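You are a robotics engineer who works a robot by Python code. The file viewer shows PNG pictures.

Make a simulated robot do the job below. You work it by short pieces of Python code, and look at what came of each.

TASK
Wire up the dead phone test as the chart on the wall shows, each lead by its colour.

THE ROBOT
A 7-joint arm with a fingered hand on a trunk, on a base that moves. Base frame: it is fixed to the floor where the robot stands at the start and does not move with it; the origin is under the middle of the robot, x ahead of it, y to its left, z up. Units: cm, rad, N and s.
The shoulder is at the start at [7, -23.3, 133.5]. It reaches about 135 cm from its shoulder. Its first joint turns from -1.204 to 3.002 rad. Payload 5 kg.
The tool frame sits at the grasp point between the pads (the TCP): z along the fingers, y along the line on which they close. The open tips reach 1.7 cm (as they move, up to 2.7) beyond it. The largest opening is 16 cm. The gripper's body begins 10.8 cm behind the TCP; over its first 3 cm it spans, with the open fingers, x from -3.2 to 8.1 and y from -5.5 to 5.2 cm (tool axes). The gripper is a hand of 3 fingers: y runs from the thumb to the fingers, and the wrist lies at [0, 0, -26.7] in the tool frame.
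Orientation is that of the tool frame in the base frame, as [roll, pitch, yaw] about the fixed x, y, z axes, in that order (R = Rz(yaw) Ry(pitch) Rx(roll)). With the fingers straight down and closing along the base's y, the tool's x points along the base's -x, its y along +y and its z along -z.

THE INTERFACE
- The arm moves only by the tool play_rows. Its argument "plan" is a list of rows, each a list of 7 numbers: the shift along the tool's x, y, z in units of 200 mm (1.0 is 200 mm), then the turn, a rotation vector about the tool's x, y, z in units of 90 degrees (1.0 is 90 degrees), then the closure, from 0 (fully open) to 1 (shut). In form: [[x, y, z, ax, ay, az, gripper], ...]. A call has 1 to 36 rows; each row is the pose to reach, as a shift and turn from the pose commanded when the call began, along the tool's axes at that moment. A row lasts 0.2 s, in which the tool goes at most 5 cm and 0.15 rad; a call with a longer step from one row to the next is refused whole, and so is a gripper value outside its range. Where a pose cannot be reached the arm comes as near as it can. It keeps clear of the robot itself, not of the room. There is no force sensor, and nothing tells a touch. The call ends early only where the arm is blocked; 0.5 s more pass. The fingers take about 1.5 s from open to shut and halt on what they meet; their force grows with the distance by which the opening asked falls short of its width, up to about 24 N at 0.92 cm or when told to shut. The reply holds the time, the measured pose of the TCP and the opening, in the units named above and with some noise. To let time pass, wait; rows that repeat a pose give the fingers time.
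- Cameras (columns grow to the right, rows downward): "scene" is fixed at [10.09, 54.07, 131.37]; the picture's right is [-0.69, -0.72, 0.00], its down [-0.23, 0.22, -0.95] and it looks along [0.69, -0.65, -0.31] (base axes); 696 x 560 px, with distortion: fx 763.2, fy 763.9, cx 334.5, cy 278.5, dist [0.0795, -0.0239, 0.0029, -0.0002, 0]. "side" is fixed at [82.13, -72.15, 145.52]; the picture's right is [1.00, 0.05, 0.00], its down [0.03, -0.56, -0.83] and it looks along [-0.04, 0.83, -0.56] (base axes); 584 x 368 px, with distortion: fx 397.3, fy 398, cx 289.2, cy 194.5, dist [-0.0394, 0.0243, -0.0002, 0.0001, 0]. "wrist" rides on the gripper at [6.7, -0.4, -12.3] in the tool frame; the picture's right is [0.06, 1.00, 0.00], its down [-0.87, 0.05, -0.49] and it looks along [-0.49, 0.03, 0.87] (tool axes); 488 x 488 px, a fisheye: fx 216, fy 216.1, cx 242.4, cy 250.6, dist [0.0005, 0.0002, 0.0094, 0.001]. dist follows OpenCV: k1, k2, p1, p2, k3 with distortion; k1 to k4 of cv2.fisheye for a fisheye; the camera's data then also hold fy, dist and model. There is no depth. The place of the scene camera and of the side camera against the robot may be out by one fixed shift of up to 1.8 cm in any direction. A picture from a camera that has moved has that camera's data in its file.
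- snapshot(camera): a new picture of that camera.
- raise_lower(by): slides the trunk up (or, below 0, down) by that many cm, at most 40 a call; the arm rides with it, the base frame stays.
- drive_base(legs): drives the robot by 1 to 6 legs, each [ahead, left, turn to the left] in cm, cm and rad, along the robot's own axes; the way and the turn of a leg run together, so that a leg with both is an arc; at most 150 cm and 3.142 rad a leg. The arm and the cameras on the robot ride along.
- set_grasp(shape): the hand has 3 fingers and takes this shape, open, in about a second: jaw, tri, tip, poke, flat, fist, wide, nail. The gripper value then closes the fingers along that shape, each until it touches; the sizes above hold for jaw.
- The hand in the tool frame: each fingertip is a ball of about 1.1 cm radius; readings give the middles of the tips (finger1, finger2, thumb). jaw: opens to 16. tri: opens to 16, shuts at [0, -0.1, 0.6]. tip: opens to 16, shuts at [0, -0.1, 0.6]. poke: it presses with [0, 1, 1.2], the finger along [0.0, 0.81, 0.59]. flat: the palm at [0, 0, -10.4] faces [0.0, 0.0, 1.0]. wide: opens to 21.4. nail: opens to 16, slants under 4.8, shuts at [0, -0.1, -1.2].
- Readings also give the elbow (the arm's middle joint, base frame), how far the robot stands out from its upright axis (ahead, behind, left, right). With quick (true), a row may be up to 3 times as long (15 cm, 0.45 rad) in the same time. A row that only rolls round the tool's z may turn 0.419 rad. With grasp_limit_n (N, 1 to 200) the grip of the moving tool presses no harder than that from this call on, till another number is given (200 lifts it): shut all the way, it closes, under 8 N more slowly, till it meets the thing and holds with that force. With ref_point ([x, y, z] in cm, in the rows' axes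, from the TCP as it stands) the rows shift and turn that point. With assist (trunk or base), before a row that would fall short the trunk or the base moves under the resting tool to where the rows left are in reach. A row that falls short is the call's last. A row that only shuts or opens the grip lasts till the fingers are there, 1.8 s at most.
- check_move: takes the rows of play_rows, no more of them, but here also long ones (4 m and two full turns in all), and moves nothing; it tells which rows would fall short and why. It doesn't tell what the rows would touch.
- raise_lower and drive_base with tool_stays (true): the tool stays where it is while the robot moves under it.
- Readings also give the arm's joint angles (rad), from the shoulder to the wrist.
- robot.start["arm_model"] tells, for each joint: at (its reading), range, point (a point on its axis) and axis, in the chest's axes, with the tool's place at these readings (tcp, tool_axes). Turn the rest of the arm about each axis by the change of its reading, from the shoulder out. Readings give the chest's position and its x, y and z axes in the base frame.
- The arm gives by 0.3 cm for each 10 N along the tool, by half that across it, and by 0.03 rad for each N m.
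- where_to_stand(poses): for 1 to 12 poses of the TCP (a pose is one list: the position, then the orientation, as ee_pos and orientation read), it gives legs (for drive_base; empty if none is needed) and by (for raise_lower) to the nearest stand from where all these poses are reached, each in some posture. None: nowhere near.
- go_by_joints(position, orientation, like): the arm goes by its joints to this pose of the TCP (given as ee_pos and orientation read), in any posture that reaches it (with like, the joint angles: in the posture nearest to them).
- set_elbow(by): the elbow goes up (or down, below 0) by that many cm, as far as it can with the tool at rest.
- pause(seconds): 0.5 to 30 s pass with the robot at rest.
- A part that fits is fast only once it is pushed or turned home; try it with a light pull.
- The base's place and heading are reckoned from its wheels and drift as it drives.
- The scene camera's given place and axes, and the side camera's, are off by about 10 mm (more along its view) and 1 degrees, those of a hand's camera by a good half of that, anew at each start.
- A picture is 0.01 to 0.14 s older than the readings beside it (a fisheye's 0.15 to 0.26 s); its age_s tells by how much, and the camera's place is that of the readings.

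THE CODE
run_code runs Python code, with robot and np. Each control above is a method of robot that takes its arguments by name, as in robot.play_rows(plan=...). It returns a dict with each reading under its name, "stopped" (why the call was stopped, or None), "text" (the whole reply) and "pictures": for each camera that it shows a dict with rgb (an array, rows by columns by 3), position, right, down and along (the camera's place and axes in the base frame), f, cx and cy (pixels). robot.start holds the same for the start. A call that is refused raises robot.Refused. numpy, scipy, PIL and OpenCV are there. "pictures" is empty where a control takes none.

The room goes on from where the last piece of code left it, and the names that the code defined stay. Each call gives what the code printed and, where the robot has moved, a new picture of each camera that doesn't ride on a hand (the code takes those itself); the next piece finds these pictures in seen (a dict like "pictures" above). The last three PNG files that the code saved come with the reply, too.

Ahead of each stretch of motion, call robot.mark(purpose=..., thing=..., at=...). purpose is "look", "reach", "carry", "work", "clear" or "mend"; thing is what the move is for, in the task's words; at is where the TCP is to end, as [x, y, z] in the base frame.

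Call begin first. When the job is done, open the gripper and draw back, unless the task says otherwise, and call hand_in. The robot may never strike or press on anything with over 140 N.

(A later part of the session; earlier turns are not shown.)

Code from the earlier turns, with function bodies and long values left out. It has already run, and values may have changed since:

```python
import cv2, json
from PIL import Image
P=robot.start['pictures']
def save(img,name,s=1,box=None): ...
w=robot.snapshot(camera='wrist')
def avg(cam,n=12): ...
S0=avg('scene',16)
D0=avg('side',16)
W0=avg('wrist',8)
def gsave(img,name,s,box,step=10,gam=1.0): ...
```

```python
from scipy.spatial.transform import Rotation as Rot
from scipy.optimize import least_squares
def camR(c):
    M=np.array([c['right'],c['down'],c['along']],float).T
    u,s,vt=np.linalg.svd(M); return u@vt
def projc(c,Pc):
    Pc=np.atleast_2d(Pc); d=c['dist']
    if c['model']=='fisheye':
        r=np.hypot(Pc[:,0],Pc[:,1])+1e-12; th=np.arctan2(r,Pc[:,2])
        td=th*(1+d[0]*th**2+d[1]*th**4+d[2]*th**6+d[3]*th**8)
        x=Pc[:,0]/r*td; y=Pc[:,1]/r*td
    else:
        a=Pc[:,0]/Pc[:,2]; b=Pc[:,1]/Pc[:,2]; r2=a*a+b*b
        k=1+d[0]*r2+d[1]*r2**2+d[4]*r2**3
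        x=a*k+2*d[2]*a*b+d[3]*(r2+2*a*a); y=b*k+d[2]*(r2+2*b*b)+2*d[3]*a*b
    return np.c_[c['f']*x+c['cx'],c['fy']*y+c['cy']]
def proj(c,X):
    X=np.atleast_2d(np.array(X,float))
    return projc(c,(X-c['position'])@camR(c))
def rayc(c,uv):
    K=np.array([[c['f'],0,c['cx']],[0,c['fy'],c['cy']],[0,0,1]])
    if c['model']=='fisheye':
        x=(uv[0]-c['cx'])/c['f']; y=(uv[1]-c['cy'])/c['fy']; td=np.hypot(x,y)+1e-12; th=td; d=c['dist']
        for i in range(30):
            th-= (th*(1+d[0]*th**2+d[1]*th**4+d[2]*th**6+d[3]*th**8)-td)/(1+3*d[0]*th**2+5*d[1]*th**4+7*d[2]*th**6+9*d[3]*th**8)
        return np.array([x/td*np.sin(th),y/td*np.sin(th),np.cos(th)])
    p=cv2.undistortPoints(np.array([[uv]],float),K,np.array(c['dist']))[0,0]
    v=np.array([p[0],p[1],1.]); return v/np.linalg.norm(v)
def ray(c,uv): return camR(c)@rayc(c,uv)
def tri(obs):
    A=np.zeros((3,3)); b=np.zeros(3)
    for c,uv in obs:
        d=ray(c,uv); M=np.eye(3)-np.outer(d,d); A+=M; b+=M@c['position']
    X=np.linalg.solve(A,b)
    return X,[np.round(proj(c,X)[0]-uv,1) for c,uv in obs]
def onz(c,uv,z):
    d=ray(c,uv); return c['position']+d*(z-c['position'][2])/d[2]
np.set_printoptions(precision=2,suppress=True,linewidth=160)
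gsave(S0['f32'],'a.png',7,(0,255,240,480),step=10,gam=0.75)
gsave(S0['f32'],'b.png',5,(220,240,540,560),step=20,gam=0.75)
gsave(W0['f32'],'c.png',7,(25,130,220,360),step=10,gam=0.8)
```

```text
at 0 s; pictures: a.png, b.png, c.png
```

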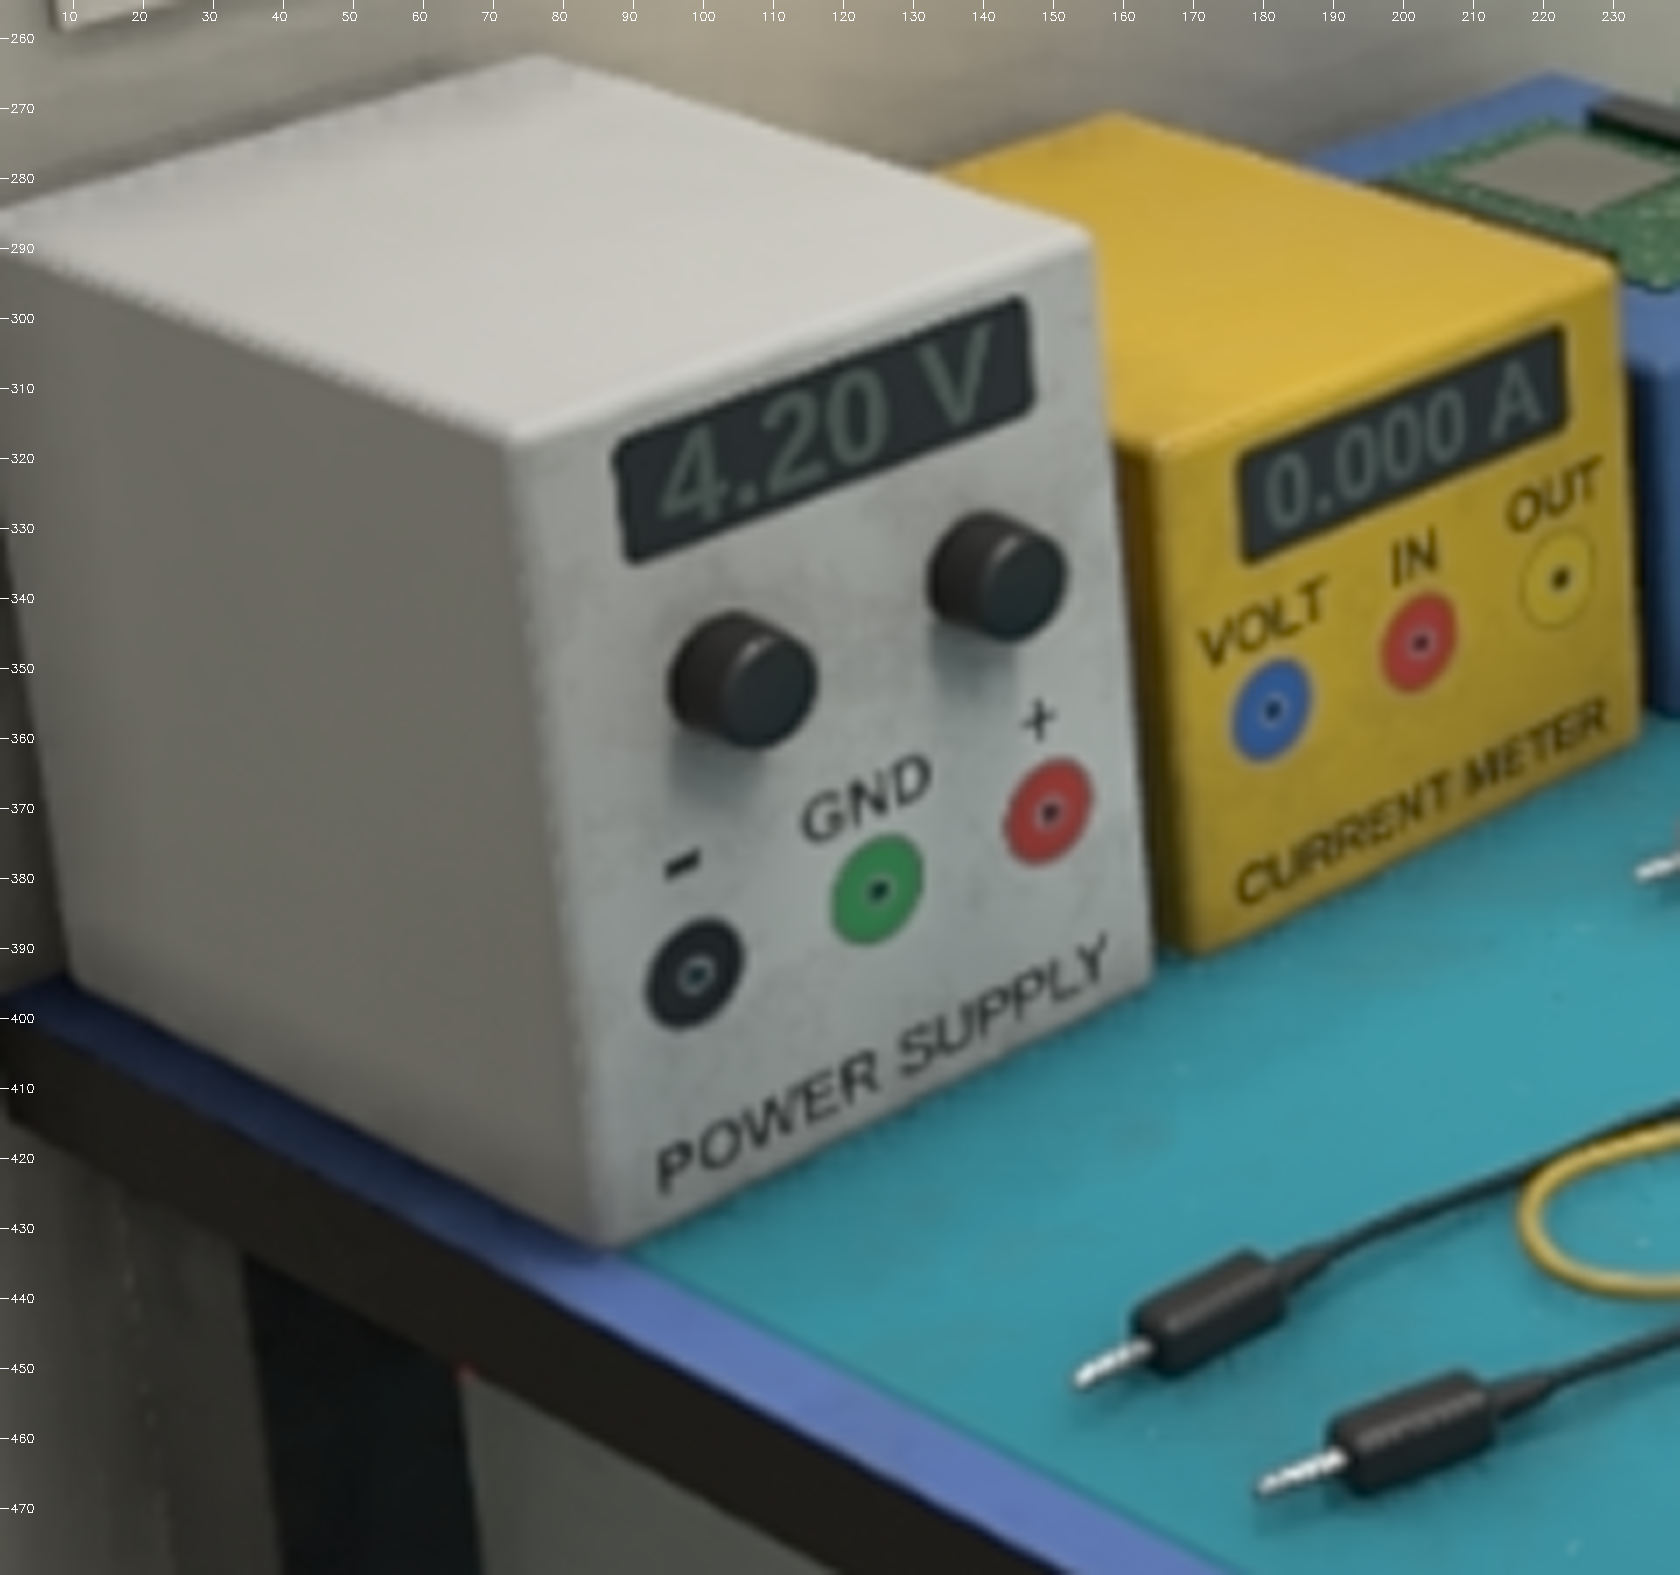

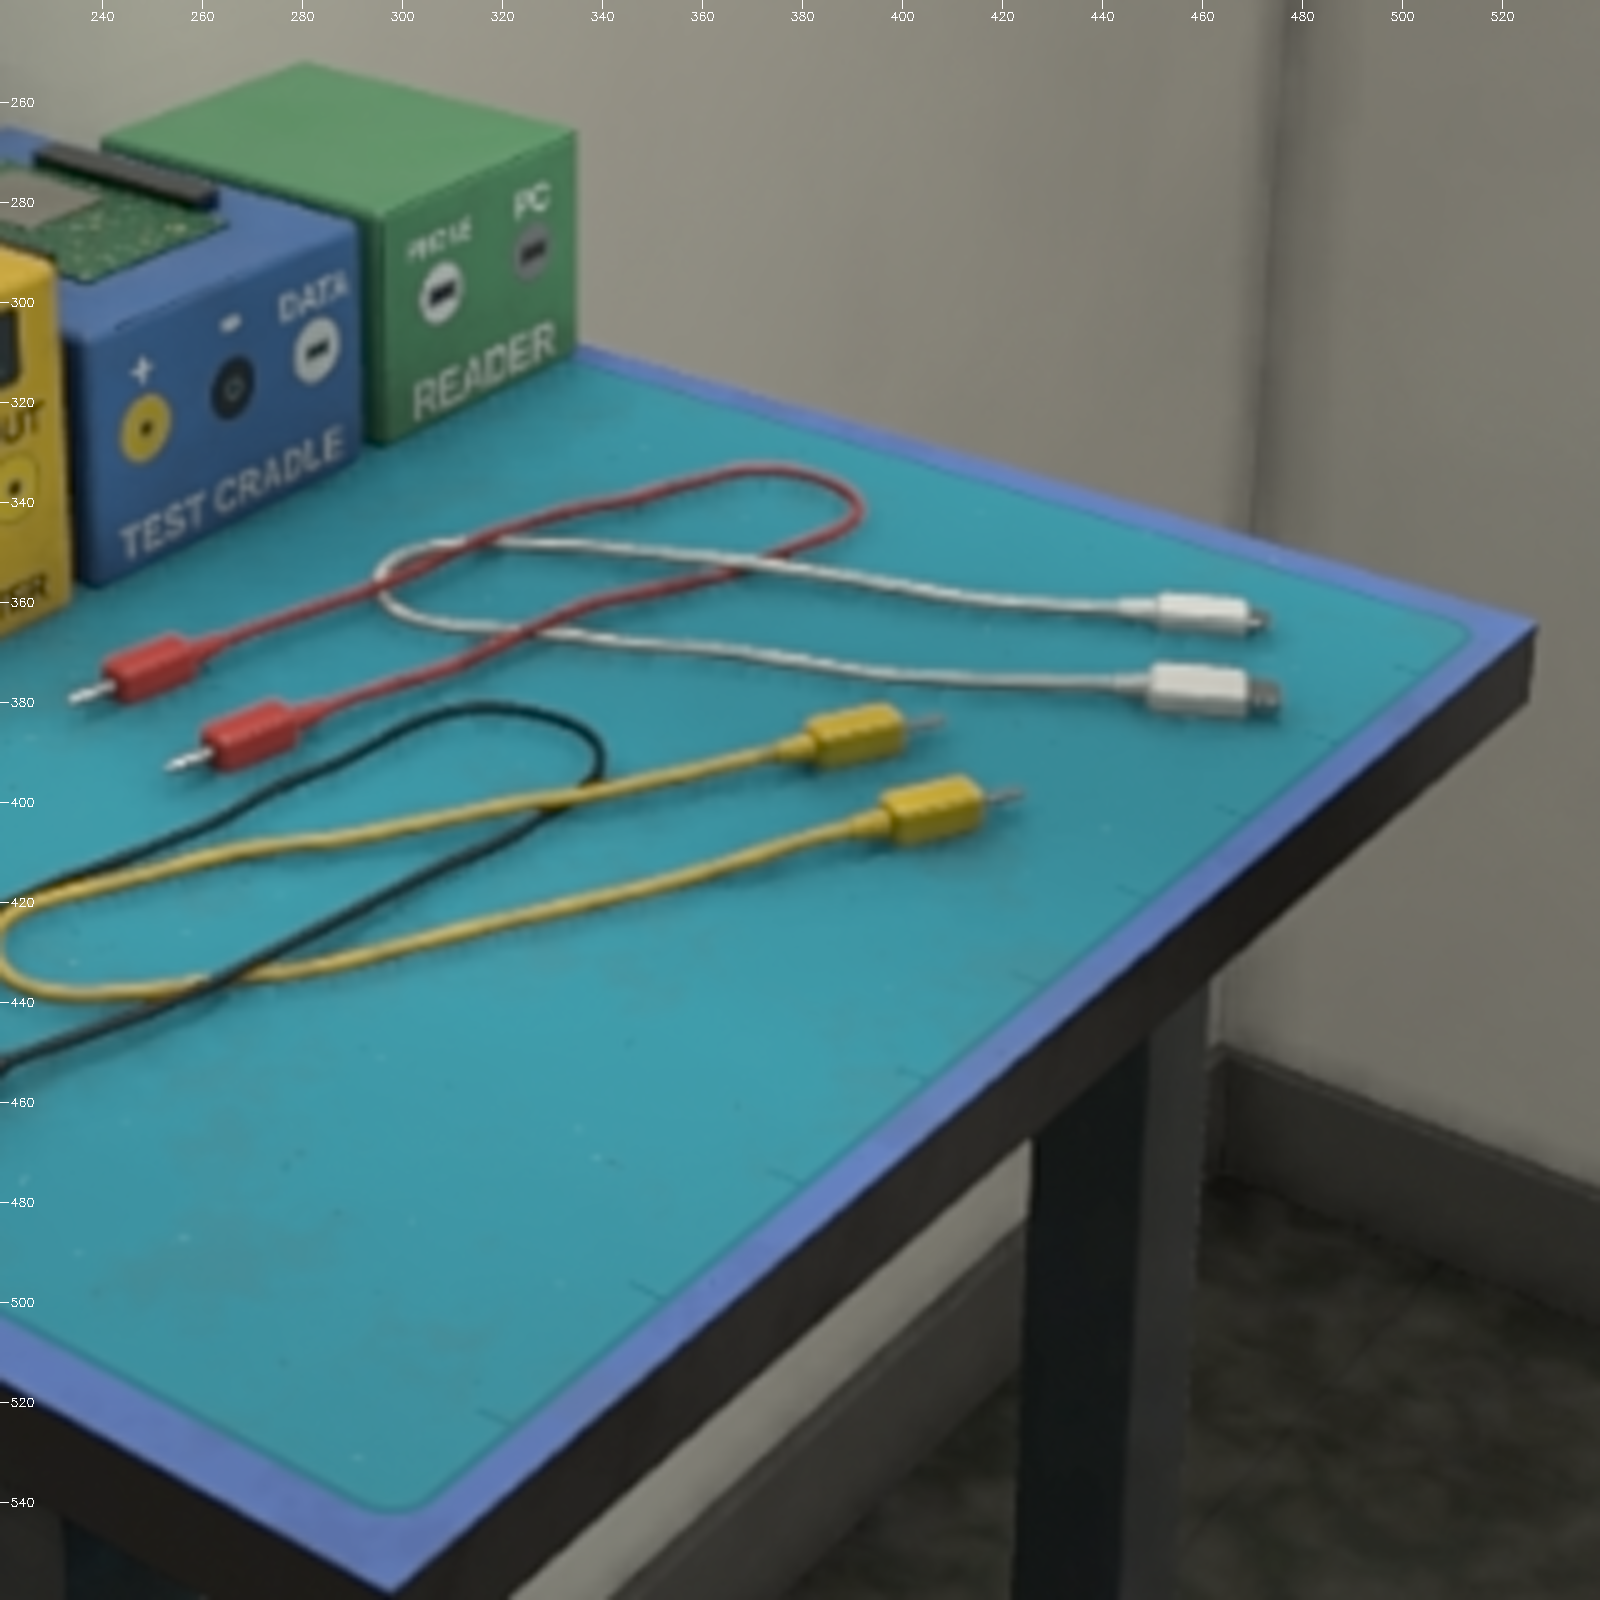

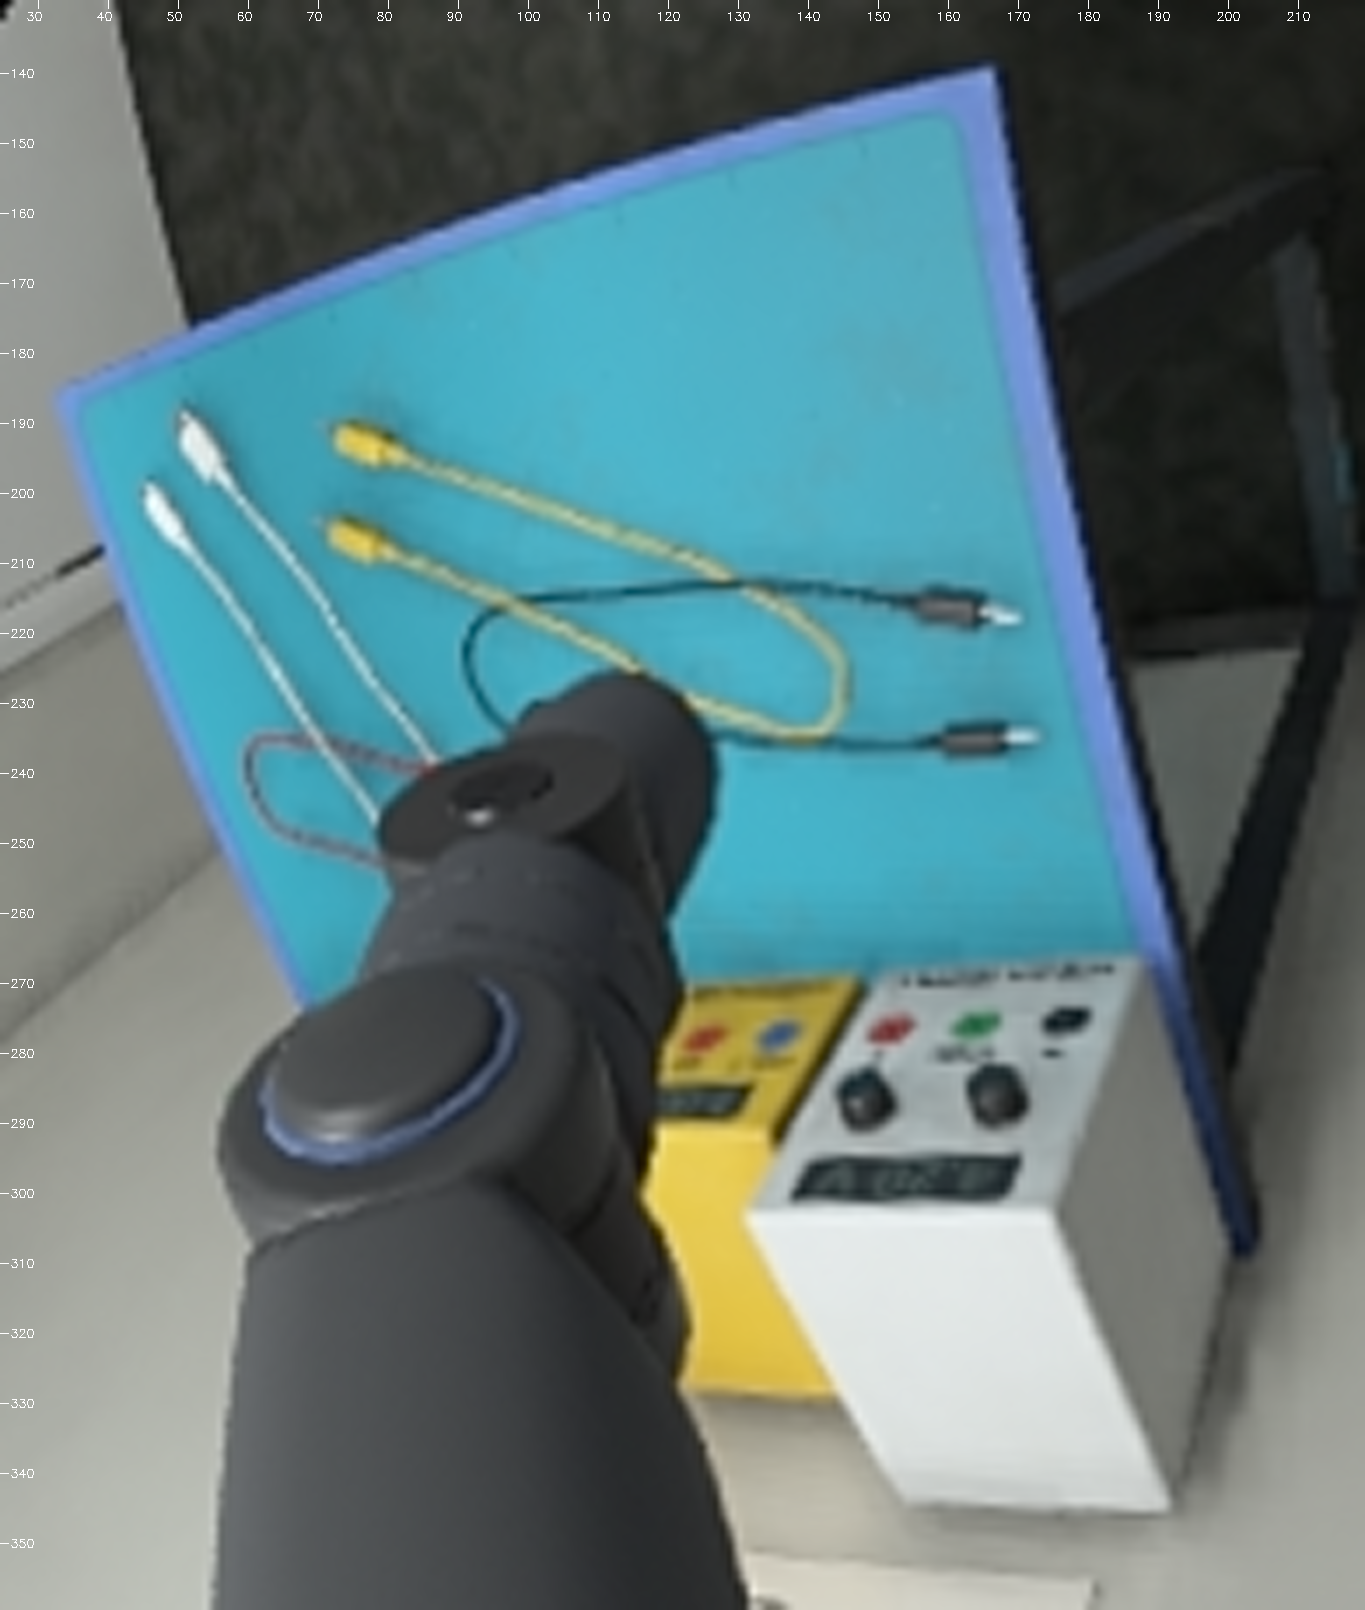

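```python
def z2p(box,s): return lambda X,Y: np.array([box[0]+X/s-0.5,box[1]+Y/s-0.5])
sa=z2p((0,255),7); sb=z2p((220,240),5); wc=z2p((25,130),7); dc=z2p((180,140),6); sc=z2p((210,260),8)
OB={
 'tNL':dict(S=sb(392,1592),D=dc(146,393),W=wc(996,65)),
 'tNR':dict(S=sb(1538,626),W=wc(54,392)),
 'tFR':dict(D=dc(1672,1228)),
 'psTFL':dict(S=sa(515,440),D=dc(878,82),W=wc(1055,1210)),
 'psTFR':dict(S=sa(1093,234),D=dc(931,226),W=wc(745,1212)),
 'psTBR':dict(S=sa(540,53),D=dc(1317,194),W=wc(905,1502)),
 'psTBL':dict(D=dc(1228,64),W=wc(1172,1510)),
 'psBFL':dict(S=sa(603,1252),W=wc(1145,955)),
 'cmTFL':dict(S=sa(1158,445),D=dc(931,330),W=wc(775,1135)),
 'cmTFR':dict(S=sa(1617,265),D=dc(995,515)),
 'cmTBR':dict(S=sa(1117,112),D=dc(1388,482)),
 'rdTFL':dict(S=sb(382,214),D=dc(1083,838)),
 'rdTFR':dict(S=sb(578,130),D=dc(1172,1095)),
 'rdTBR':dict(S=sb(304,62),D=dc(1563,1052)),
 'rdTBL':dict(S=sb(102,138),D=dc(1440,804)),
 'rdBFR':dict(S=sb(578,352),D=dc(1142,1250)),
 'crTFL':dict(S=sc(222,382),D=dc(997,580)),
 'crTFR':dict(S=sc(652,197),D=dc(1073,814)),
 'ps-':dict(S=sa(695,973),W=wc(1066,1021)),
 'psG':dict(S=sa(878,889),W=wc(976,1025),D=dc(887,352)),
 'ps+':dict(S=sa(1049,811),W=wc(890,1029),D=dc(900,402)),
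 'cmV':dict(S=sa(1271,710),W=wc(779,1035),D=dc(926,472)),
 'cmI':dict(S=sa(1419,642),W=wc(704,1038),D=dc(949,540)),
 'cr+':dict(S=sc(313,525),D=dc(999,692)),
 'cr-':dict(S=sc(452,460),D=dc(1022,765)),
 'rdP':dict(S=sc(787,309),D=dc(1092,983)),
 'rdC':dict(S=sc(932,243),D=dc(1131,1098)),
 'k1':dict(S=sa(1208,1313),D=dc(657,418),W=wc(975,739)),
 'k2':dict(S=sa(1410,1433),D=dc(541,420),W=wc(948,609)),
 'r1':dict(S=sb(150,667),D=dc(828,676)),
 'r2':dict(S=sb(250,735),D=dc(704,666)),
 'y1':dict(S=sb(855,735),D=dc(388,870),W=wc(356,541)),
 'y2':dict(S=sb(932,810),D=dc(284,836),W=wc(362,442)),
 'wA':dict(S=sb(1197,688),D=dc(215,1075),W=wc(201,447)),
 'wC':dict(S=sb(1203,612),D=dc(283,1180),W=wc(163,512)),
}
C0=dict(S=S0,D=D0,W=W0)
for k,o in OB.items():
    if len(o)>1:
        X,r=tri([(C0[c],uv) for c,uv in o.items()]); print(k,X,list(o),r)
def adj(c,p):
    q=dict(c); R=Rot.from_rotvec(p[3:6]).as_matrix()@camR(c)
    q['position']=np.array(c['position'])+p[:3]; q['right'],q['down'],q['along']=R.T; return q
names=[k for k,o in OB.items() if len(o)>1]
X0=np.array([tri([(C0[c],uv) for c,uv in OB[k].items()])[0] for k in names])
def res(p):
    cs={c:adj(C0[c],p[6*i:6*i+6]) for i,c in enumerate('SDW')}
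    X=p[18:].reshape(-1,3); r=[]
    for k,x in zip(names,X):
        for c,uv in OB[k].items(): r+=list((proj(cs[c],x)[0]-uv)/0.6)
    for i,(a,b) in enumerate([(1.3,.015),(1.3,.015),(.4,.008)]):
        r+=list(p[6*i:6*i+3]/a)+list(p[6*i+3:6*i+6]/b)
    d=dict(zip(names,X))
    for g in [['psTFL','psTFR','psTBR','psTBL'],['rdTFL','rdTFR','rdTBR','rdTBL'],['k1','k2','r1','r2','y1','y2'],['tNL','tNR','psBFL','rdBFR'],['ps-','psG','ps+']]:
        z=np.array([d[k][2] for k in g]); r+=list((z-z.mean())/0.15)
    return np.array(r)
sol=least_squares(res,np.r_[np.zeros(18),X0.ravel()])
print(sol.x[:18].reshape(3,6)*[1,1,1,57,57,57],sol.cost)
PT=dict(zip(names,sol.x[18:].reshape(-1,3)))
for k in names: print(k,PT[k])
CS={c:adj(C0[c],sol.x[6*i:6*i+6]) for i,c in enumerate('SDW')}
```

```text
tNL [55.09 15.04 83.31] ['S', 'D', 'W'] [array([ 7. , 11.8]), array([ 1.5, -3.1]), array([-2.4,  2.5])]
tNR [ 61.57 -30.04  86.62] ['S', 'W'] [array([-5.5,  6.1]), array([-3.4, -0.2])]
psTFL [87.64 19.35 98.35] ['S', 'D', 'W'] [array([ 9.3, 16.3]), array([ 1.8, -5.5]), array([-1.2,  3.4])]
psTFR [89.49  7.77 98.39] ['S', 'D', 'W'] [array([ 8.6, 16.4]), array([ 2.5, -6.3]), array([-1.7,  3.3])]
psTBR [104.77  10.49  98.75] ['S', 'D', 'W'] [array([ 8.4, 16.3]), array([ 2.4, -6.6]), array([-1.1,  3. ])]
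psTBL [102.84  21.61  97.23] ['D', 'W'] [array([ 1. , -1.2]), array([-0.3, -1.5])]
psBFL [84.21 21.15 87.99] ['S', 'W'] [array([ 4.8, -0.6]), array([1.8, 0.9])]
cmTFL [89.73  6.85 94.08] ['S', 'D', 'W'] [array([ 6.9, 15.8]), array([ 2.5, -5.9]), array([-2.5,  3. ])]
cmTFR [91.87 -5.57 94.8 ] ['S', 'D'] [array([9.9, 8.8]), array([ 5.5, -6.9])]
cmTBR [106.02  -2.87  95.01] ['S', 'D'] [array([ 9.4, 10.2]), array([ 5.3, -8. ])]
rdTFL [ 93.79 -19.2   92.86] ['S', 'D'] [array([8.8, 6.7]), array([ 6.2, -6.8])]
rdTFR [ 95.26 -29.01  93.2 ] ['S', 'D'] [array([8.6, 5.9]), array([ 7.3, -7.5])]
rdTBR [106.46 -26.79  93.24] ['S', 'D'] [array([8.7, 7.5]), array([ 7.5, -9. ])]
rdTBL [105.14 -17.04  92.93] ['S', 'D'] [array([8.5, 7.9]), array([ 6.1, -7.8])]
rdBFR [ 95.24 -28.82  85.69] ['S', 'D'] [array([7.7, 4.7]), array([ 6.2, -6. ])]
crTFL [91.98 -6.56 92.47] ['S', 'D'] [array([8.9, 7.6]), array([ 5., -6.])]
crTFR [ 93.62 -18.1   92.83] ['S', 'D'] [array([9.1, 6.9]), array([ 6.3, -6.9])]
ps- [84.04 19.34 92.3 ] ['S', 'W'] [array([ 4.2, -0.6]), array([1.7, 0.8])]
psG [88.43 13.47 88.27] ['S', 'W', 'D'] [array([ 8.5, 14.1]), array([-1.4,  3. ]), array([ 2. , -4.9])]
ps+ [88.92  9.81 88.32] ['S', 'W', 'D'] [array([ 8.3, 14.2]), array([-1.6,  2.9]), array([ 2.3, -5.2])]
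cmV [89.73  4.76 88.44] ['S', 'W', 'D'] [array([ 7.3, 13.7]), array([-1.8,  3. ]), array([ 2.2, -5.1])]
cmI [90.52  0.87 88.24] ['S', 'W', 'D'] [array([ 7.5, 14.4]), array([-2.1,  3.1]), array([ 2.6, -5.6])]
cr+ [92.22 -8.69 89.13] ['S', 'D'] [array([9.1, 7.2]), array([ 5.3, -5.9])]
cr- [ 92.77 -12.38  89.25] ['S', 'D'] [array([9.1, 7. ]), array([ 5.7, -6.2])]
rdP [ 94.17 -22.02  89.53] ['S', 'D'] [array([8.8, 6.2]), array([ 6.5, -6.7])]
rdC [ 94.8  -26.49  89.75] ['S', 'D'] [array([8.4, 5.6]), array([ 6.7, -6.8])]
k1 [78.53 13.4  84.31] ['S', 'D', 'W'] [array([ 8.4, 13.1]), array([ 2. , -4.4]), array([-1.7,  2.8])]
k2 [73.47 12.92 84.28] ['S', 'D', 'W'] [array([ 8.5, 12.2]), array([ 2.1, -4.1]), array([-1.6,  2.6])]
r1 [86.37 -4.09 85.24] ['S', 'D'] [array([9. , 6.4]), array([ 4.7, -4.8])]
r2 [81.65 -3.74 85.1 ] ['S', 'D'] [array([9. , 5.9]), array([ 4.6, -4.3])]
y1 [ 70.53 -14.44  84.6 ] ['S', 'D', 'W'] [array([ 4.5, 11.7]), array([ 2.5, -3.9]), array([-3.2,  2.6])]
y2 [ 66.55 -13.01  84.52] ['S', 'D', 'W'] [array([ 4.8, 11.5]), array([ 2. , -3.7]), array([-3.1,  2.8])]
wA [ 66.18 -23.37  84.48] ['S', 'D', 'W'] [array([ 4.3, 11.9]), array([ 2.3, -3.9]), array([-3.4,  3. ])]
wC [ 68.96 -27.17  84.5 ] ['S', 'D', 'W'] [array([ 3.7, 12.1]), array([ 2., -4.]), array([-3.5,  3.2])]
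[[ 0.54 -1.19 -1.05  0.99  1.23 -0.14]
 [ 0.49 -0.17  0.93 -0.11  0.37  0.01]
 [-0.1   0.13  0.01  0.13  0.1  -0.15]] 13.64091477673958
tNL [54.33 15.57 82.6 ]
tNR [ 61.97 -33.53  82.56]
psTFL [87.38 19.42 97.26]
psTFR [89.22  7.93 97.23]
psTBR [104.71  10.46  97.36]
psTBL [102.91  21.77  97.31]
psBFL [87.42 19.47 82.63]
cmTFL [89.4   6.95 92.87]
cmTFR [91.23 -4.57 92.77]
cmTBR [105.7   -2.27  92.84]
rdTFL [ 93.23 -18.07  90.33]
rdTFR [ 94.84 -27.9   90.29]
rdTBR [106.39 -26.    90.31]
rdTBL [104.88 -16.25  90.32]
rdBFR [ 94.78 -27.75  82.64]
crTFL [91.28 -5.56 90.35]
crTFR [ 93.05 -16.97  90.34]
ps- [87.56 17.34 86.98]
psG [88.09 13.7  87.01]
ps+ [88.59 10.07 87.03]
cmV [89.36  5.01 87.08]
cmI [90.19  1.15 86.87]
cr+ [91.54 -7.63 86.92]
cr- [ 92.12 -11.29  86.92]
rdP [ 93.63 -20.89  86.85]
rdC [ 94.32 -25.37  86.89]
k1 [78.03 13.78 83.18]
k2 [72.9  13.37 83.18]
r1 [85.5  -2.96 83.21]
r2 [80.67 -2.51 83.19]
y1 [ 69.79 -13.84  83.26]
y2 [ 65.79 -12.35  83.25]
wA [ 65.43 -22.71  83.1 ]
wC [ 68.25 -26.58  83.02]
at 0 s; pictures: none, as the robot has not moved
```

```python
gsave(S0['f32'],'a.png',5,(0,0,260,230),step=20,gam=0.6)
gsave(D0['f32'],'b.png',10,(190,0,270,90),step=10,gam=0.6)
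AM=robot.start['arm_model']
q0=np.array(AM['at']); QR=np.array(AM['range']); AP=np.array(AM['point']); AX=np.array(AM['axis']); AX/=np.linalg.norm(AX,axis=1)[:,None]
def fk(q,chest=np.array([0.69,-0.07,133.42]),CA=np.array(robot.start['chest axes']).T,allp=False):
    R=np.eye(3); t=np.zeros(3); pts=[]; axs=[]
    for i in range(7):
        pts.append(R@AP[i]+t); axs.append(R@AX[i])
        Ri=Rot.from_rotvec(AX[i]*(q[i]-q0[i])).as_matrix()
        t=t+R@(AP[i]-Ri@AP[i]); R=R@Ri
    p=chest+CA@(R@np.array(AM['tcp'])+t); Rt=CA@R@np.array(AM['tool_axes']).T
    if allp: return p,Rt,[chest+CA@x for x in pts],[CA@a for a in axs]
    return p,Rt
print(fk(q0))
def toolR(yaw,tilt):
    # yaw: heading (deg) in which the plug's pin points; tilt: fingers lean from straight down toward that heading; camera behind
    return (Rot.from_euler('z',yaw,degrees=True)*Rot.from_euler('y',-tilt,degrees=True)).as_matrix()@np.diag([-1.,1,-1])
print(toolR(0,40))
def ik(p,R,qs,chest=np.array([0.69,-0.07,133.42]),w=0.02):
    mid=QR.mean(1); half=(QR[:,1]-QR[:,0])/2
    def r(q):
        pp,RR=fk(q,chest); return np.r_[(pp-p),30*Rot.from_matrix(RR@R.T).as_rotvec(),w*((q-mid)/half)**3*10]
    s=least_squares(r,np.clip(qs,QR[:,0]+1e-3,QR[:,1]-1e-3),bounds=(QR[:,0],QR[:,1]))
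    return s.x,np.linalg.norm(s.fun[:6])
# plug directions
ends={'k1':(sa(1076,1384),sa(1330,1253)),'k2':(sa(1257,1490),sa(1550,1385)),'r1':(sb(69,699),sb(222,643)),'r2':(sb(166,768),sb(322,708)),
'y1':(sb(945,719),sb(778,753)),'y2':(sb(1025,793),sb(852,829)),'wA':(sb(1280,696),sb(1113,685)),'wC':(sb(1268,620),sb(1120,608))}
YAW={}
for k,(a,b) in ends.items():
    A=onz(CS['S'],a,PT[k][2]);B=onz(CS['S'],b,PT[k][2]); d=A-B; YAW[k]=np.degrees(np.arctan2(d[1],d[0])); print(k,A,B,np.linalg.norm(d),YAW[k])
rng=np.random.default_rng(0)
for k,yaw,p in [(k,YAW[k],PT[k]) for k in ends]+[(k,8.8,PT[k]-[2,0.3,0]) for k in ['ps-','cmI','cr-','rdP']]:
    for tilt in (25,40):
        q,e=ik(p,toolR(yaw,tilt),np.array([1,0.3,-0.5,1.3,0,0,0.])); print(k,tilt,q,round(e,2),fk(q,allp=True)[2][3])
```

```text
(array([ 60.91,  32.44, 118.87]), array([[-1., -0.,  0.],
       [ 0.,  1., -0.],
       [-0., -0., -1.]]))
[[-0.77  0.    0.64]
 [ 0.    1.    0.  ]
 [-0.64  0.   -0.77]]
k1 [77.7  16.4  83.18] [78.19 11.37 83.18] 5.0556154035189484 95.56086365656934
k2 [73.22 15.96 83.18] [72.46 11.06 83.18] 4.955530385721494 81.1907479940021
r1 [85.51 -0.28 83.21] [85.27 -5.26 83.21] 4.983660022384318 87.33870171990179
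r2 [80.77  0.17 83.19] [80.52 -4.82 83.19] 4.998261110383116 87.16126840329063
y1 [ 68.72 -16.22  83.26] [ 70.44 -11.67  83.26] 4.859781221374634 -110.7336211005734
y2 [ 64.74 -14.7   83.25] [ 66.5  -10.16  83.25] 4.864031572158724 -111.15926529050121
wA [ 63.7  -23.95  83.1 ] [ 67.12 -21.2   83.1 ] 4.392709407954347 -141.20444084522845
wC [ 66.75 -27.54  83.02] [ 70.02 -25.13  83.02] 4.066139224599897 -143.60770525039447
k1 25 [ 1.45  0.34 -1.76  1.53 -0.95  0.1  -0.48] 0.0 [ 60.86 -38.38 126.33]
k1 40 [ 1.28  0.45 -1.59  1.54 -0.85  0.16 -0.63] 0.0 [ 57.07 -44.47 118.52]
k2 25 [ 1.41  0.4  -1.73  1.73 -0.94 -0.12 -0.16] 0.0 [ 59.49 -41.86 124.55]
k2 40 [ 1.17  0.54 -1.49  1.78 -0.82 -0.15 -0.39] 0.0 [ 53.37 -48.87 114.12]
r1 25 [ 1.45  0.53 -1.75  1.47 -0.96  0.16 -0.57] 0.0 [ 56.87 -48.77 126.88]
r1 40 [ 1.29  0.64 -1.57  1.47 -0.85  0.25 -0.7 ] 0.0 [ 52.63 -53.64 120.17]
r2 25 [ 1.44  0.58 -1.74  1.61 -0.95  0.09 -0.5 ] 0.0 [ 55.5  -51.17 126.36]
r2 40 [ 1.25  0.69 -1.54  1.61 -0.85  0.18 -0.65] 0.0 [ 50.54 -56.14 119.15]
y1 25 [ 0.3   0.21 -0.48  1.88 -0.   -2.01  0.73] 12.95 [ 26.78 -33.43  81.72]
y1 40 [ 0.39  0.3  -0.66  1.8  -0.   -2.01  0.79] 17.49 [ 30.59 -37.84  84.43]
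y2 25 [ 0.24  0.22 -0.5   1.97 -0.   -2.01  0.78] 13.84 [ 23.23 -34.08  80.64]
y2 40 [ 0.32  0.32 -0.67  1.9  -0.   -2.01  0.84] 18.64 [ 27.08 -38.74  83.17]
wA 25 [ 0.15  0.18 -0.22  1.97 -0.   -2.01  1.05] 16.22 [ 18.96 -32.85  79.29]
wA 40 [ 0.2   0.26 -0.33  1.88 -0.   -2.01  1.08] 22.02 [ 21.27 -36.64  80.66]
wC 25 [ 0.2   0.19 -0.17  1.9  -0.   -2.01  1.03] 15.69 [ 21.75 -33.47  80.09]
wC 40 [ 0.35 -0.4   0.25  1.63  1.47 -0.44 -1.17] 27.9 [28.19 -2.27 85.76]
ps- 25 [ 0.58 -0.1  -0.7   1.59  0.39 -1.73 -1.39] 0.0 [ 39.76 -15.07  88.41]
ps- 40 [ 0.58  0.05 -0.75  1.7  -0.43 -1.51 -0.51] 0.0 [ 40.03 -23.41  87.85]
cmI 25 [ 1.58  0.37 -1.88  1.63 -1.06 -0.39  1.07] 0.0 [ 60.8  -40.19 133.04]
cmI 40 [ 1.37  0.47 -1.66  1.76 -1.01 -0.82  0.91] 0.0 [ 57.69 -45.48 122.64]
cr- 25 [ 1.54  0.57 -1.81  1.66 -1.04 -0.39  0.87] 0.0 [ 56.25 -50.66 131.  ]
cr- 40 [ 1.25  0.68 -1.5   1.79 -0.93 -0.78  0.63] 0.0 [ 50.68 -55.91 119.08]
rdP 25 [ 1.49  0.71 -1.74  1.64 -1.02 -0.37  0.7 ] 0.0 [ 51.95 -57.1  129.34]
rdP 40 [ 1.16  0.82 -1.37  1.78 -0.87 -0.71  0.44] 0.0 [ 45.09 -61.73 117.64]
at 0 s; pictures: a.png, b.png
```

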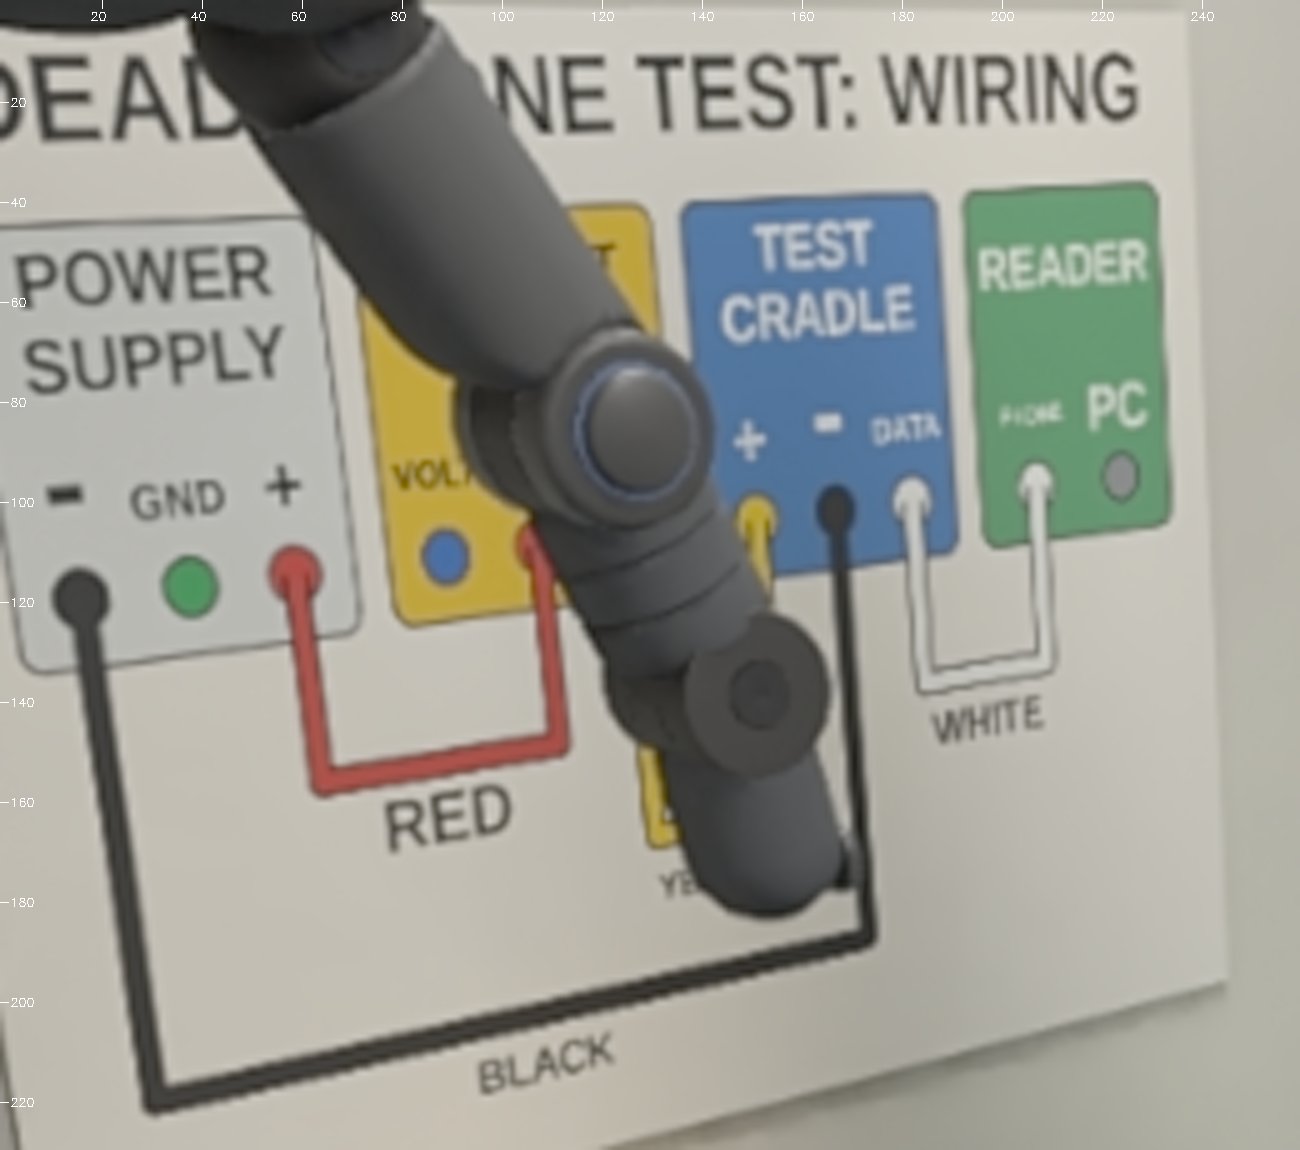

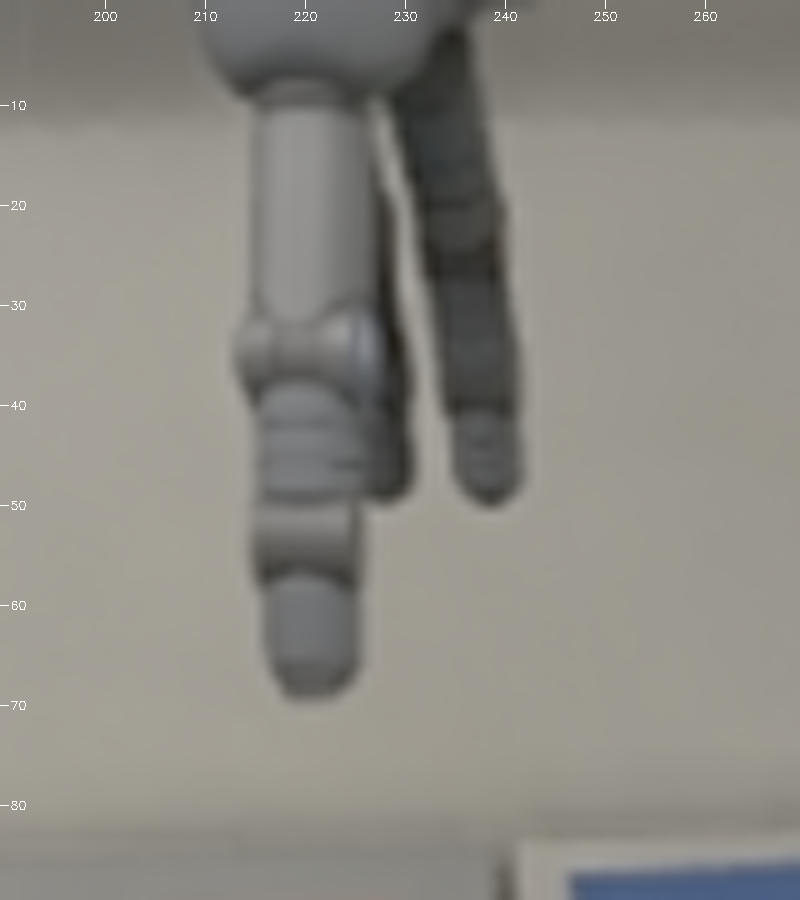

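```python
def ikall(p,R,chest,n=10):
    out=[]
    seeds=[np.array([1.9,.3,-1.9,1.5,-1,.5,x]) for x in (-2.5,0,2.5)]+[np.array([2.2,.8,-2.3,1.3,-.5,1,x]) for x in (-2.5,2.5)]
    for s in seeds:
        q,e=ik(p,R,s,chest)
        if e<0.1 and not any(np.abs(q-o).max()<0.2 for o in out): out.append(q)
    return out
for dz in (0,-12):
  ch=np.array([0.69,-0.07,133.42+dz])
  for k in ['y1','y2','wA','wC']:
    for tilt in (20,35):
        for q in ikall(PT[k],toolR(YAW[k],tilt),ch):
            print(dz,k,tilt,q,'elbow',fk(q,ch,allp=True)[2][3])
```

```text
0 y1 20 [ 1.85  0.19 -2.39  1.74 -1.12  0.25 -2.92] elbow [ 61.33 -31.19 146.3 ]
0 y1 35 [ 1.84 -0.04 -2.53  1.59 -1.22  0.45 -2.94] elbow [ 61.89 -18.8  145.47]
0 y2 20 [ 1.85  0.18 -2.36  1.82 -1.13  0.22 -2.83] elbow [ 61.35 -31.05 146.31]
0 y2 35 [ 1.85 -0.04 -2.49  1.68 -1.22  0.43 -2.85] elbow [ 61.79 -18.7  145.89]
0 wA 20 [ 1.82  0.43 -2.34  1.8  -1.17  0.28 -2.56] elbow [ 58.34 -44.14 143.91]
0 wA 35 [ 1.82  0.2  -2.51  1.62 -1.21  0.57 -2.63] elbow [ 61.55 -32.35 144.48]
0 wC 20 [ 1.82  0.46 -2.36  1.73 -1.18  0.31 -2.63] elbow [ 57.56 -46.09 143.64]
0 wC 35 [ 1.82  0.23 -2.55  1.54 -1.22  0.6  -2.71] elbow [ 61.34 -34.02 144.01]
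-12 y1 20 [ 2.05  0.19 -2.39  1.83 -1.13  0.39 -2.91] elbow [ 57.68 -31.4  144.8 ]
-12 y1 35 [ 2.05 -0.05 -2.53  1.7  -1.21  0.58 -2.96] elbow [ 58.29 -18.56 144.35]
-12 y2 20 [ 2.06  0.19 -2.36  1.91 -1.13  0.37 -2.82] elbow [ 57.55 -31.44 145.05]
-12 y2 35 [ 2.06 -0.04 -2.49  1.78 -1.2   0.57 -2.86] elbow [ 58.01 -18.66 144.99]
-12 wA 20 [ 2.03  0.43 -2.37  1.89 -1.18  0.44 -2.55] elbow [ 55.07 -44.15 142.28]
-12 wA 35 [ 2.03  0.19 -2.54  1.73 -1.21  0.7  -2.64] elbow [ 58.29 -31.96 143.2 ]
-12 wC 20 [ 2.03  0.46 -2.41  1.81 -1.19  0.45 -2.61] elbow [ 54.47 -45.95 141.8 ]
-12 wC 35 [ 2.01  0.23 -2.57  1.64 -1.26  0.71 -2.73] elbow [ 58.38 -34.17 141.97]
at 0 s; pictures: none, as the robot has not moved
```

```python
ps=[];Rs=[]
for i in range(12):
    s=robot.snapshot(camera='wrist'); p=s['pictures']['wrist']; ps.append(p['position']); Rs.append(camR(p))
print(s['text'],s['taken'])
ps=np.array(ps); Rm=Rot.from_matrix(Rs).mean()
np.set_printoptions(precision=3)
print(ps.mean(0),ps.std(0),(Rot.from_matrix(Rs)*Rm.inv()).as_rotvec().std(0))
Rt=Rot.from_euler('xyz',robot.start['orientation']).as_matrix()
print(Rt.T@(ps.mean(0)-robot.start['ee_pos']),Rt.T@Rm.as_matrix())
import inspect
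print([m for m in dir(robot) if not m.startswith('_')])
```

```text
taken 
[ 54.67  32.11 130.95] [0. 0. 0.] [0. 0. 0.]
[  6.695  -0.343 -12.366] [[ 0.061 -0.868 -0.493]
 [ 0.998  0.052  0.031]
 [-0.001 -0.494  0.87 ]]
['Refused', 'start']
at 0 s; pictures: none, as the robot has not moved
```

```python
from scipy.spatial.transform import Slerp
from scipy.interpolate import PchipInterpolator
ST=dict(p=np.array(robot.start['ee_pos'],float),R=Rot.from_euler('xyz',robot.start['orientation']).as_matrix(),g=0.0,last=robot.start)
def meas(r=None):
    r=r or ST['last']; return np.array(r['ee_pos'],float),Rot.from_euler('xyz',r['orientation']).as_matrix()
def mkpath(wps,v=3.5,w=0.12,nmin=2,p0=None,R0=None,g0=None):
    # wps: list of (p,R,g); a smooth path through them, eased at both ends
    p0=ST['p'] if p0 is None else p0; R0=ST['R'] if R0 is None else R0; g0=ST['g'] if g0 is None else g0
    P=[p0]+[np.array(a[0],float) for a in wps]; Rs=[R0]+[a[1] for a in wps]; G=[g0]+[a[2] for a in wps]
    t=[0]
    for i in range(len(wps)):
        t.append(t[-1]+max(np.linalg.norm(P[i+1]-P[i])/v,Rot.from_matrix(Rs[i].T@Rs[i+1]).magnitude()/w,0.3))
    t=np.array(t); f=PchipInterpolator(t,np.array(P)) if len(t)>2 else (lambda s:P[0]+(P[1]-P[0])*s/t[-1]); sl=Slerp(t,Rot.from_matrix(Rs))
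    n=max(nmin,int(np.ceil(t[-1]*1.15+0.5)))
    while True:
        u=np.arange(1,n+1)/n; a=min(0.5,1.5/n)
        s=np.where(u<a,u*u/(2*a),np.where(u>1-a,1-a-(1-u)**2/(2*a),u-a/2))/(1-a)*t[-1]; s=np.clip(s,0,t[-1])
        out=[(np.array(f(x)),sl(x).as_matrix(),float(np.interp(x,t,G))) for x in s]
        pp=[p0]+[o[0] for o in out]; rr=[R0]+[o[1] for o in out]
        if max(np.linalg.norm(pp[i+1]-pp[i]) for i in range(n))<4.8 and max(Rot.from_matrix(rr[i].T@rr[i+1]).magnitude() for i in range(n))<0.145: return out
        n+=1
def torows(path):
    return [list(ST['R'].T@(p-ST['p'])/20)+list(Rot.from_matrix(ST['R'].T@R).as_rotvec()/(np.pi/2))+[float(np.clip(g,0,1))] for p,R,g in path]
def report(r):
    p,R=meas(r)
    print('stopped',r['stopped'],'| t',r['clock'],'| pos',p,'err',p-ST['p'],'roterr deg',np.degrees(Rot.from_matrix(R@ST['R'].T).as_rotvec()),'| open',r['gripper_width'])
    print('  tips',r['fingertips'],'q',r['joint angles'],'elbow',r['elbow'])
def play(path,**kw):
    for i in range(0,len(path),36):
        seg=path[i:i+36]
        r=robot.play_rows(plan=[[float(x) for x in row] for row in torows(seg)],**kw)
        ST['p'],ST['R'],ST['g']=seg[-1]; ST['last']=r
        report(r)
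        if r['stopped']:
            print(r['text']); ST['p'],ST['R']=meas(r); break
    return r
def check(path):
    r=robot.check_move(plan=[[float(x) for x in row] for row in torows(path[-36:])]); print(r['text'])
VW=[]
def shot(n=3):
    c=avg('wrist',n); c['tcp'],c['Rt']=meas(); c['tips']=np.array(ST['last']['fingertips']); c['open']=ST['last']['gripper_width']; VW.append(c); return c
W0['tcp'],W0['Rt']=meas(); W0['tips']=np.array(robot.start['fingertips']); VW.append(W0)
g3=1-3.2/16
path=mkpath([([72,11,103],toolR(15,20),g3)])
check(path)
robot.mark(purpose='reach',thing='red lead, first plug',at=[85.5,-3,83.5])
r=robot.set_grasp(shape='nail'); print(r['text']); ST['last']=r
r=play(path); print(r['text'])
c=shot(); gsave(c['f32'],'w.png',3,(0,0,488,488),step=20)
```

```text
every row is in reach
fingertips at the last pose, as now bent (base frame): [[68.5, 19.4, 101.9], [71.2, 20.1, 103.0], [74.5, 2.2, 102.7]]
clock: 0.9
ee_pos: [61.33, 32.42, 118.57]
orientation: [-3.141, -0.002, -3.141]
gripper_width: 16.0
shape: nail
fingertips: [[1.49, 8.96, 0.71], [-1.56, 9.0, 0.72], [0.02, -9.18, 0.54]]
joint angles: [2.011, -0.162, -1.627, 1.522, -1.461, 0.438, 1.696]
elbow: [56.69, -10.54, 156.61]
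trunk travel left (down, up): [-72.5, 21.5]
robot x, y, heading: [-0.06, 0.1, -0.0]
stands out: [66.8, 28.0, 42.7, 31.3]
chest position: [0.69, -0.07, 133.42]
chest axes: [[1.0, 0.0, -0.0045], [0.0, 1.0, 0.0002], [0.0045, -0.0002, 1.0]]
stopped None | t 4.0 | pos [ 71.97  10.88 103.22] err [-0.03 -0.12  0.22] roterr deg [0.253 0.012 0.078] | open 3.29
  tips [[1.51, 2.74, -1.2], [-1.47, 2.73, -1.13], [-0.02, -2.81, -1.25]] q [2.025, 0.18, -2.033, 1.972, -1.031, -0.082, 1.497] elbow [58.02, -30.17, 156.54]
clock: 4.0
ee_pos: [71.97, 10.88, 103.22]
orientation: [3.137, 0.35, -2.88]
gripper_width: 3.29
shape: nail
fingertips: [[1.51, 2.74, -1.2], [-1.47, 2.73, -1.13], [-0.02, -2.81, -1.25]]
joint angles: [2.025, 0.18, -2.033, 1.972, -1.031, -0.082, 1.497]
elbow: [58.02, -30.17, 156.54]
joints allow a turn about the tool's z of: [1.571, -4.712]
trunk travel left (down, up): [-72.5, 21.5]
robot x, y, heading: [-0.06, 0.1, -0.0]
stands out: [74.6, 28.0, 28.0, 39.2]
chest position: [0.63, -0.44, 133.61]
chest axes: [[1.0, -0.0001, -0.0047], [0.0001, 1.0, 0.0018], [0.0047, -0.0018, 1.0]]
at 4 s; pictures: scene, side, w.png
```

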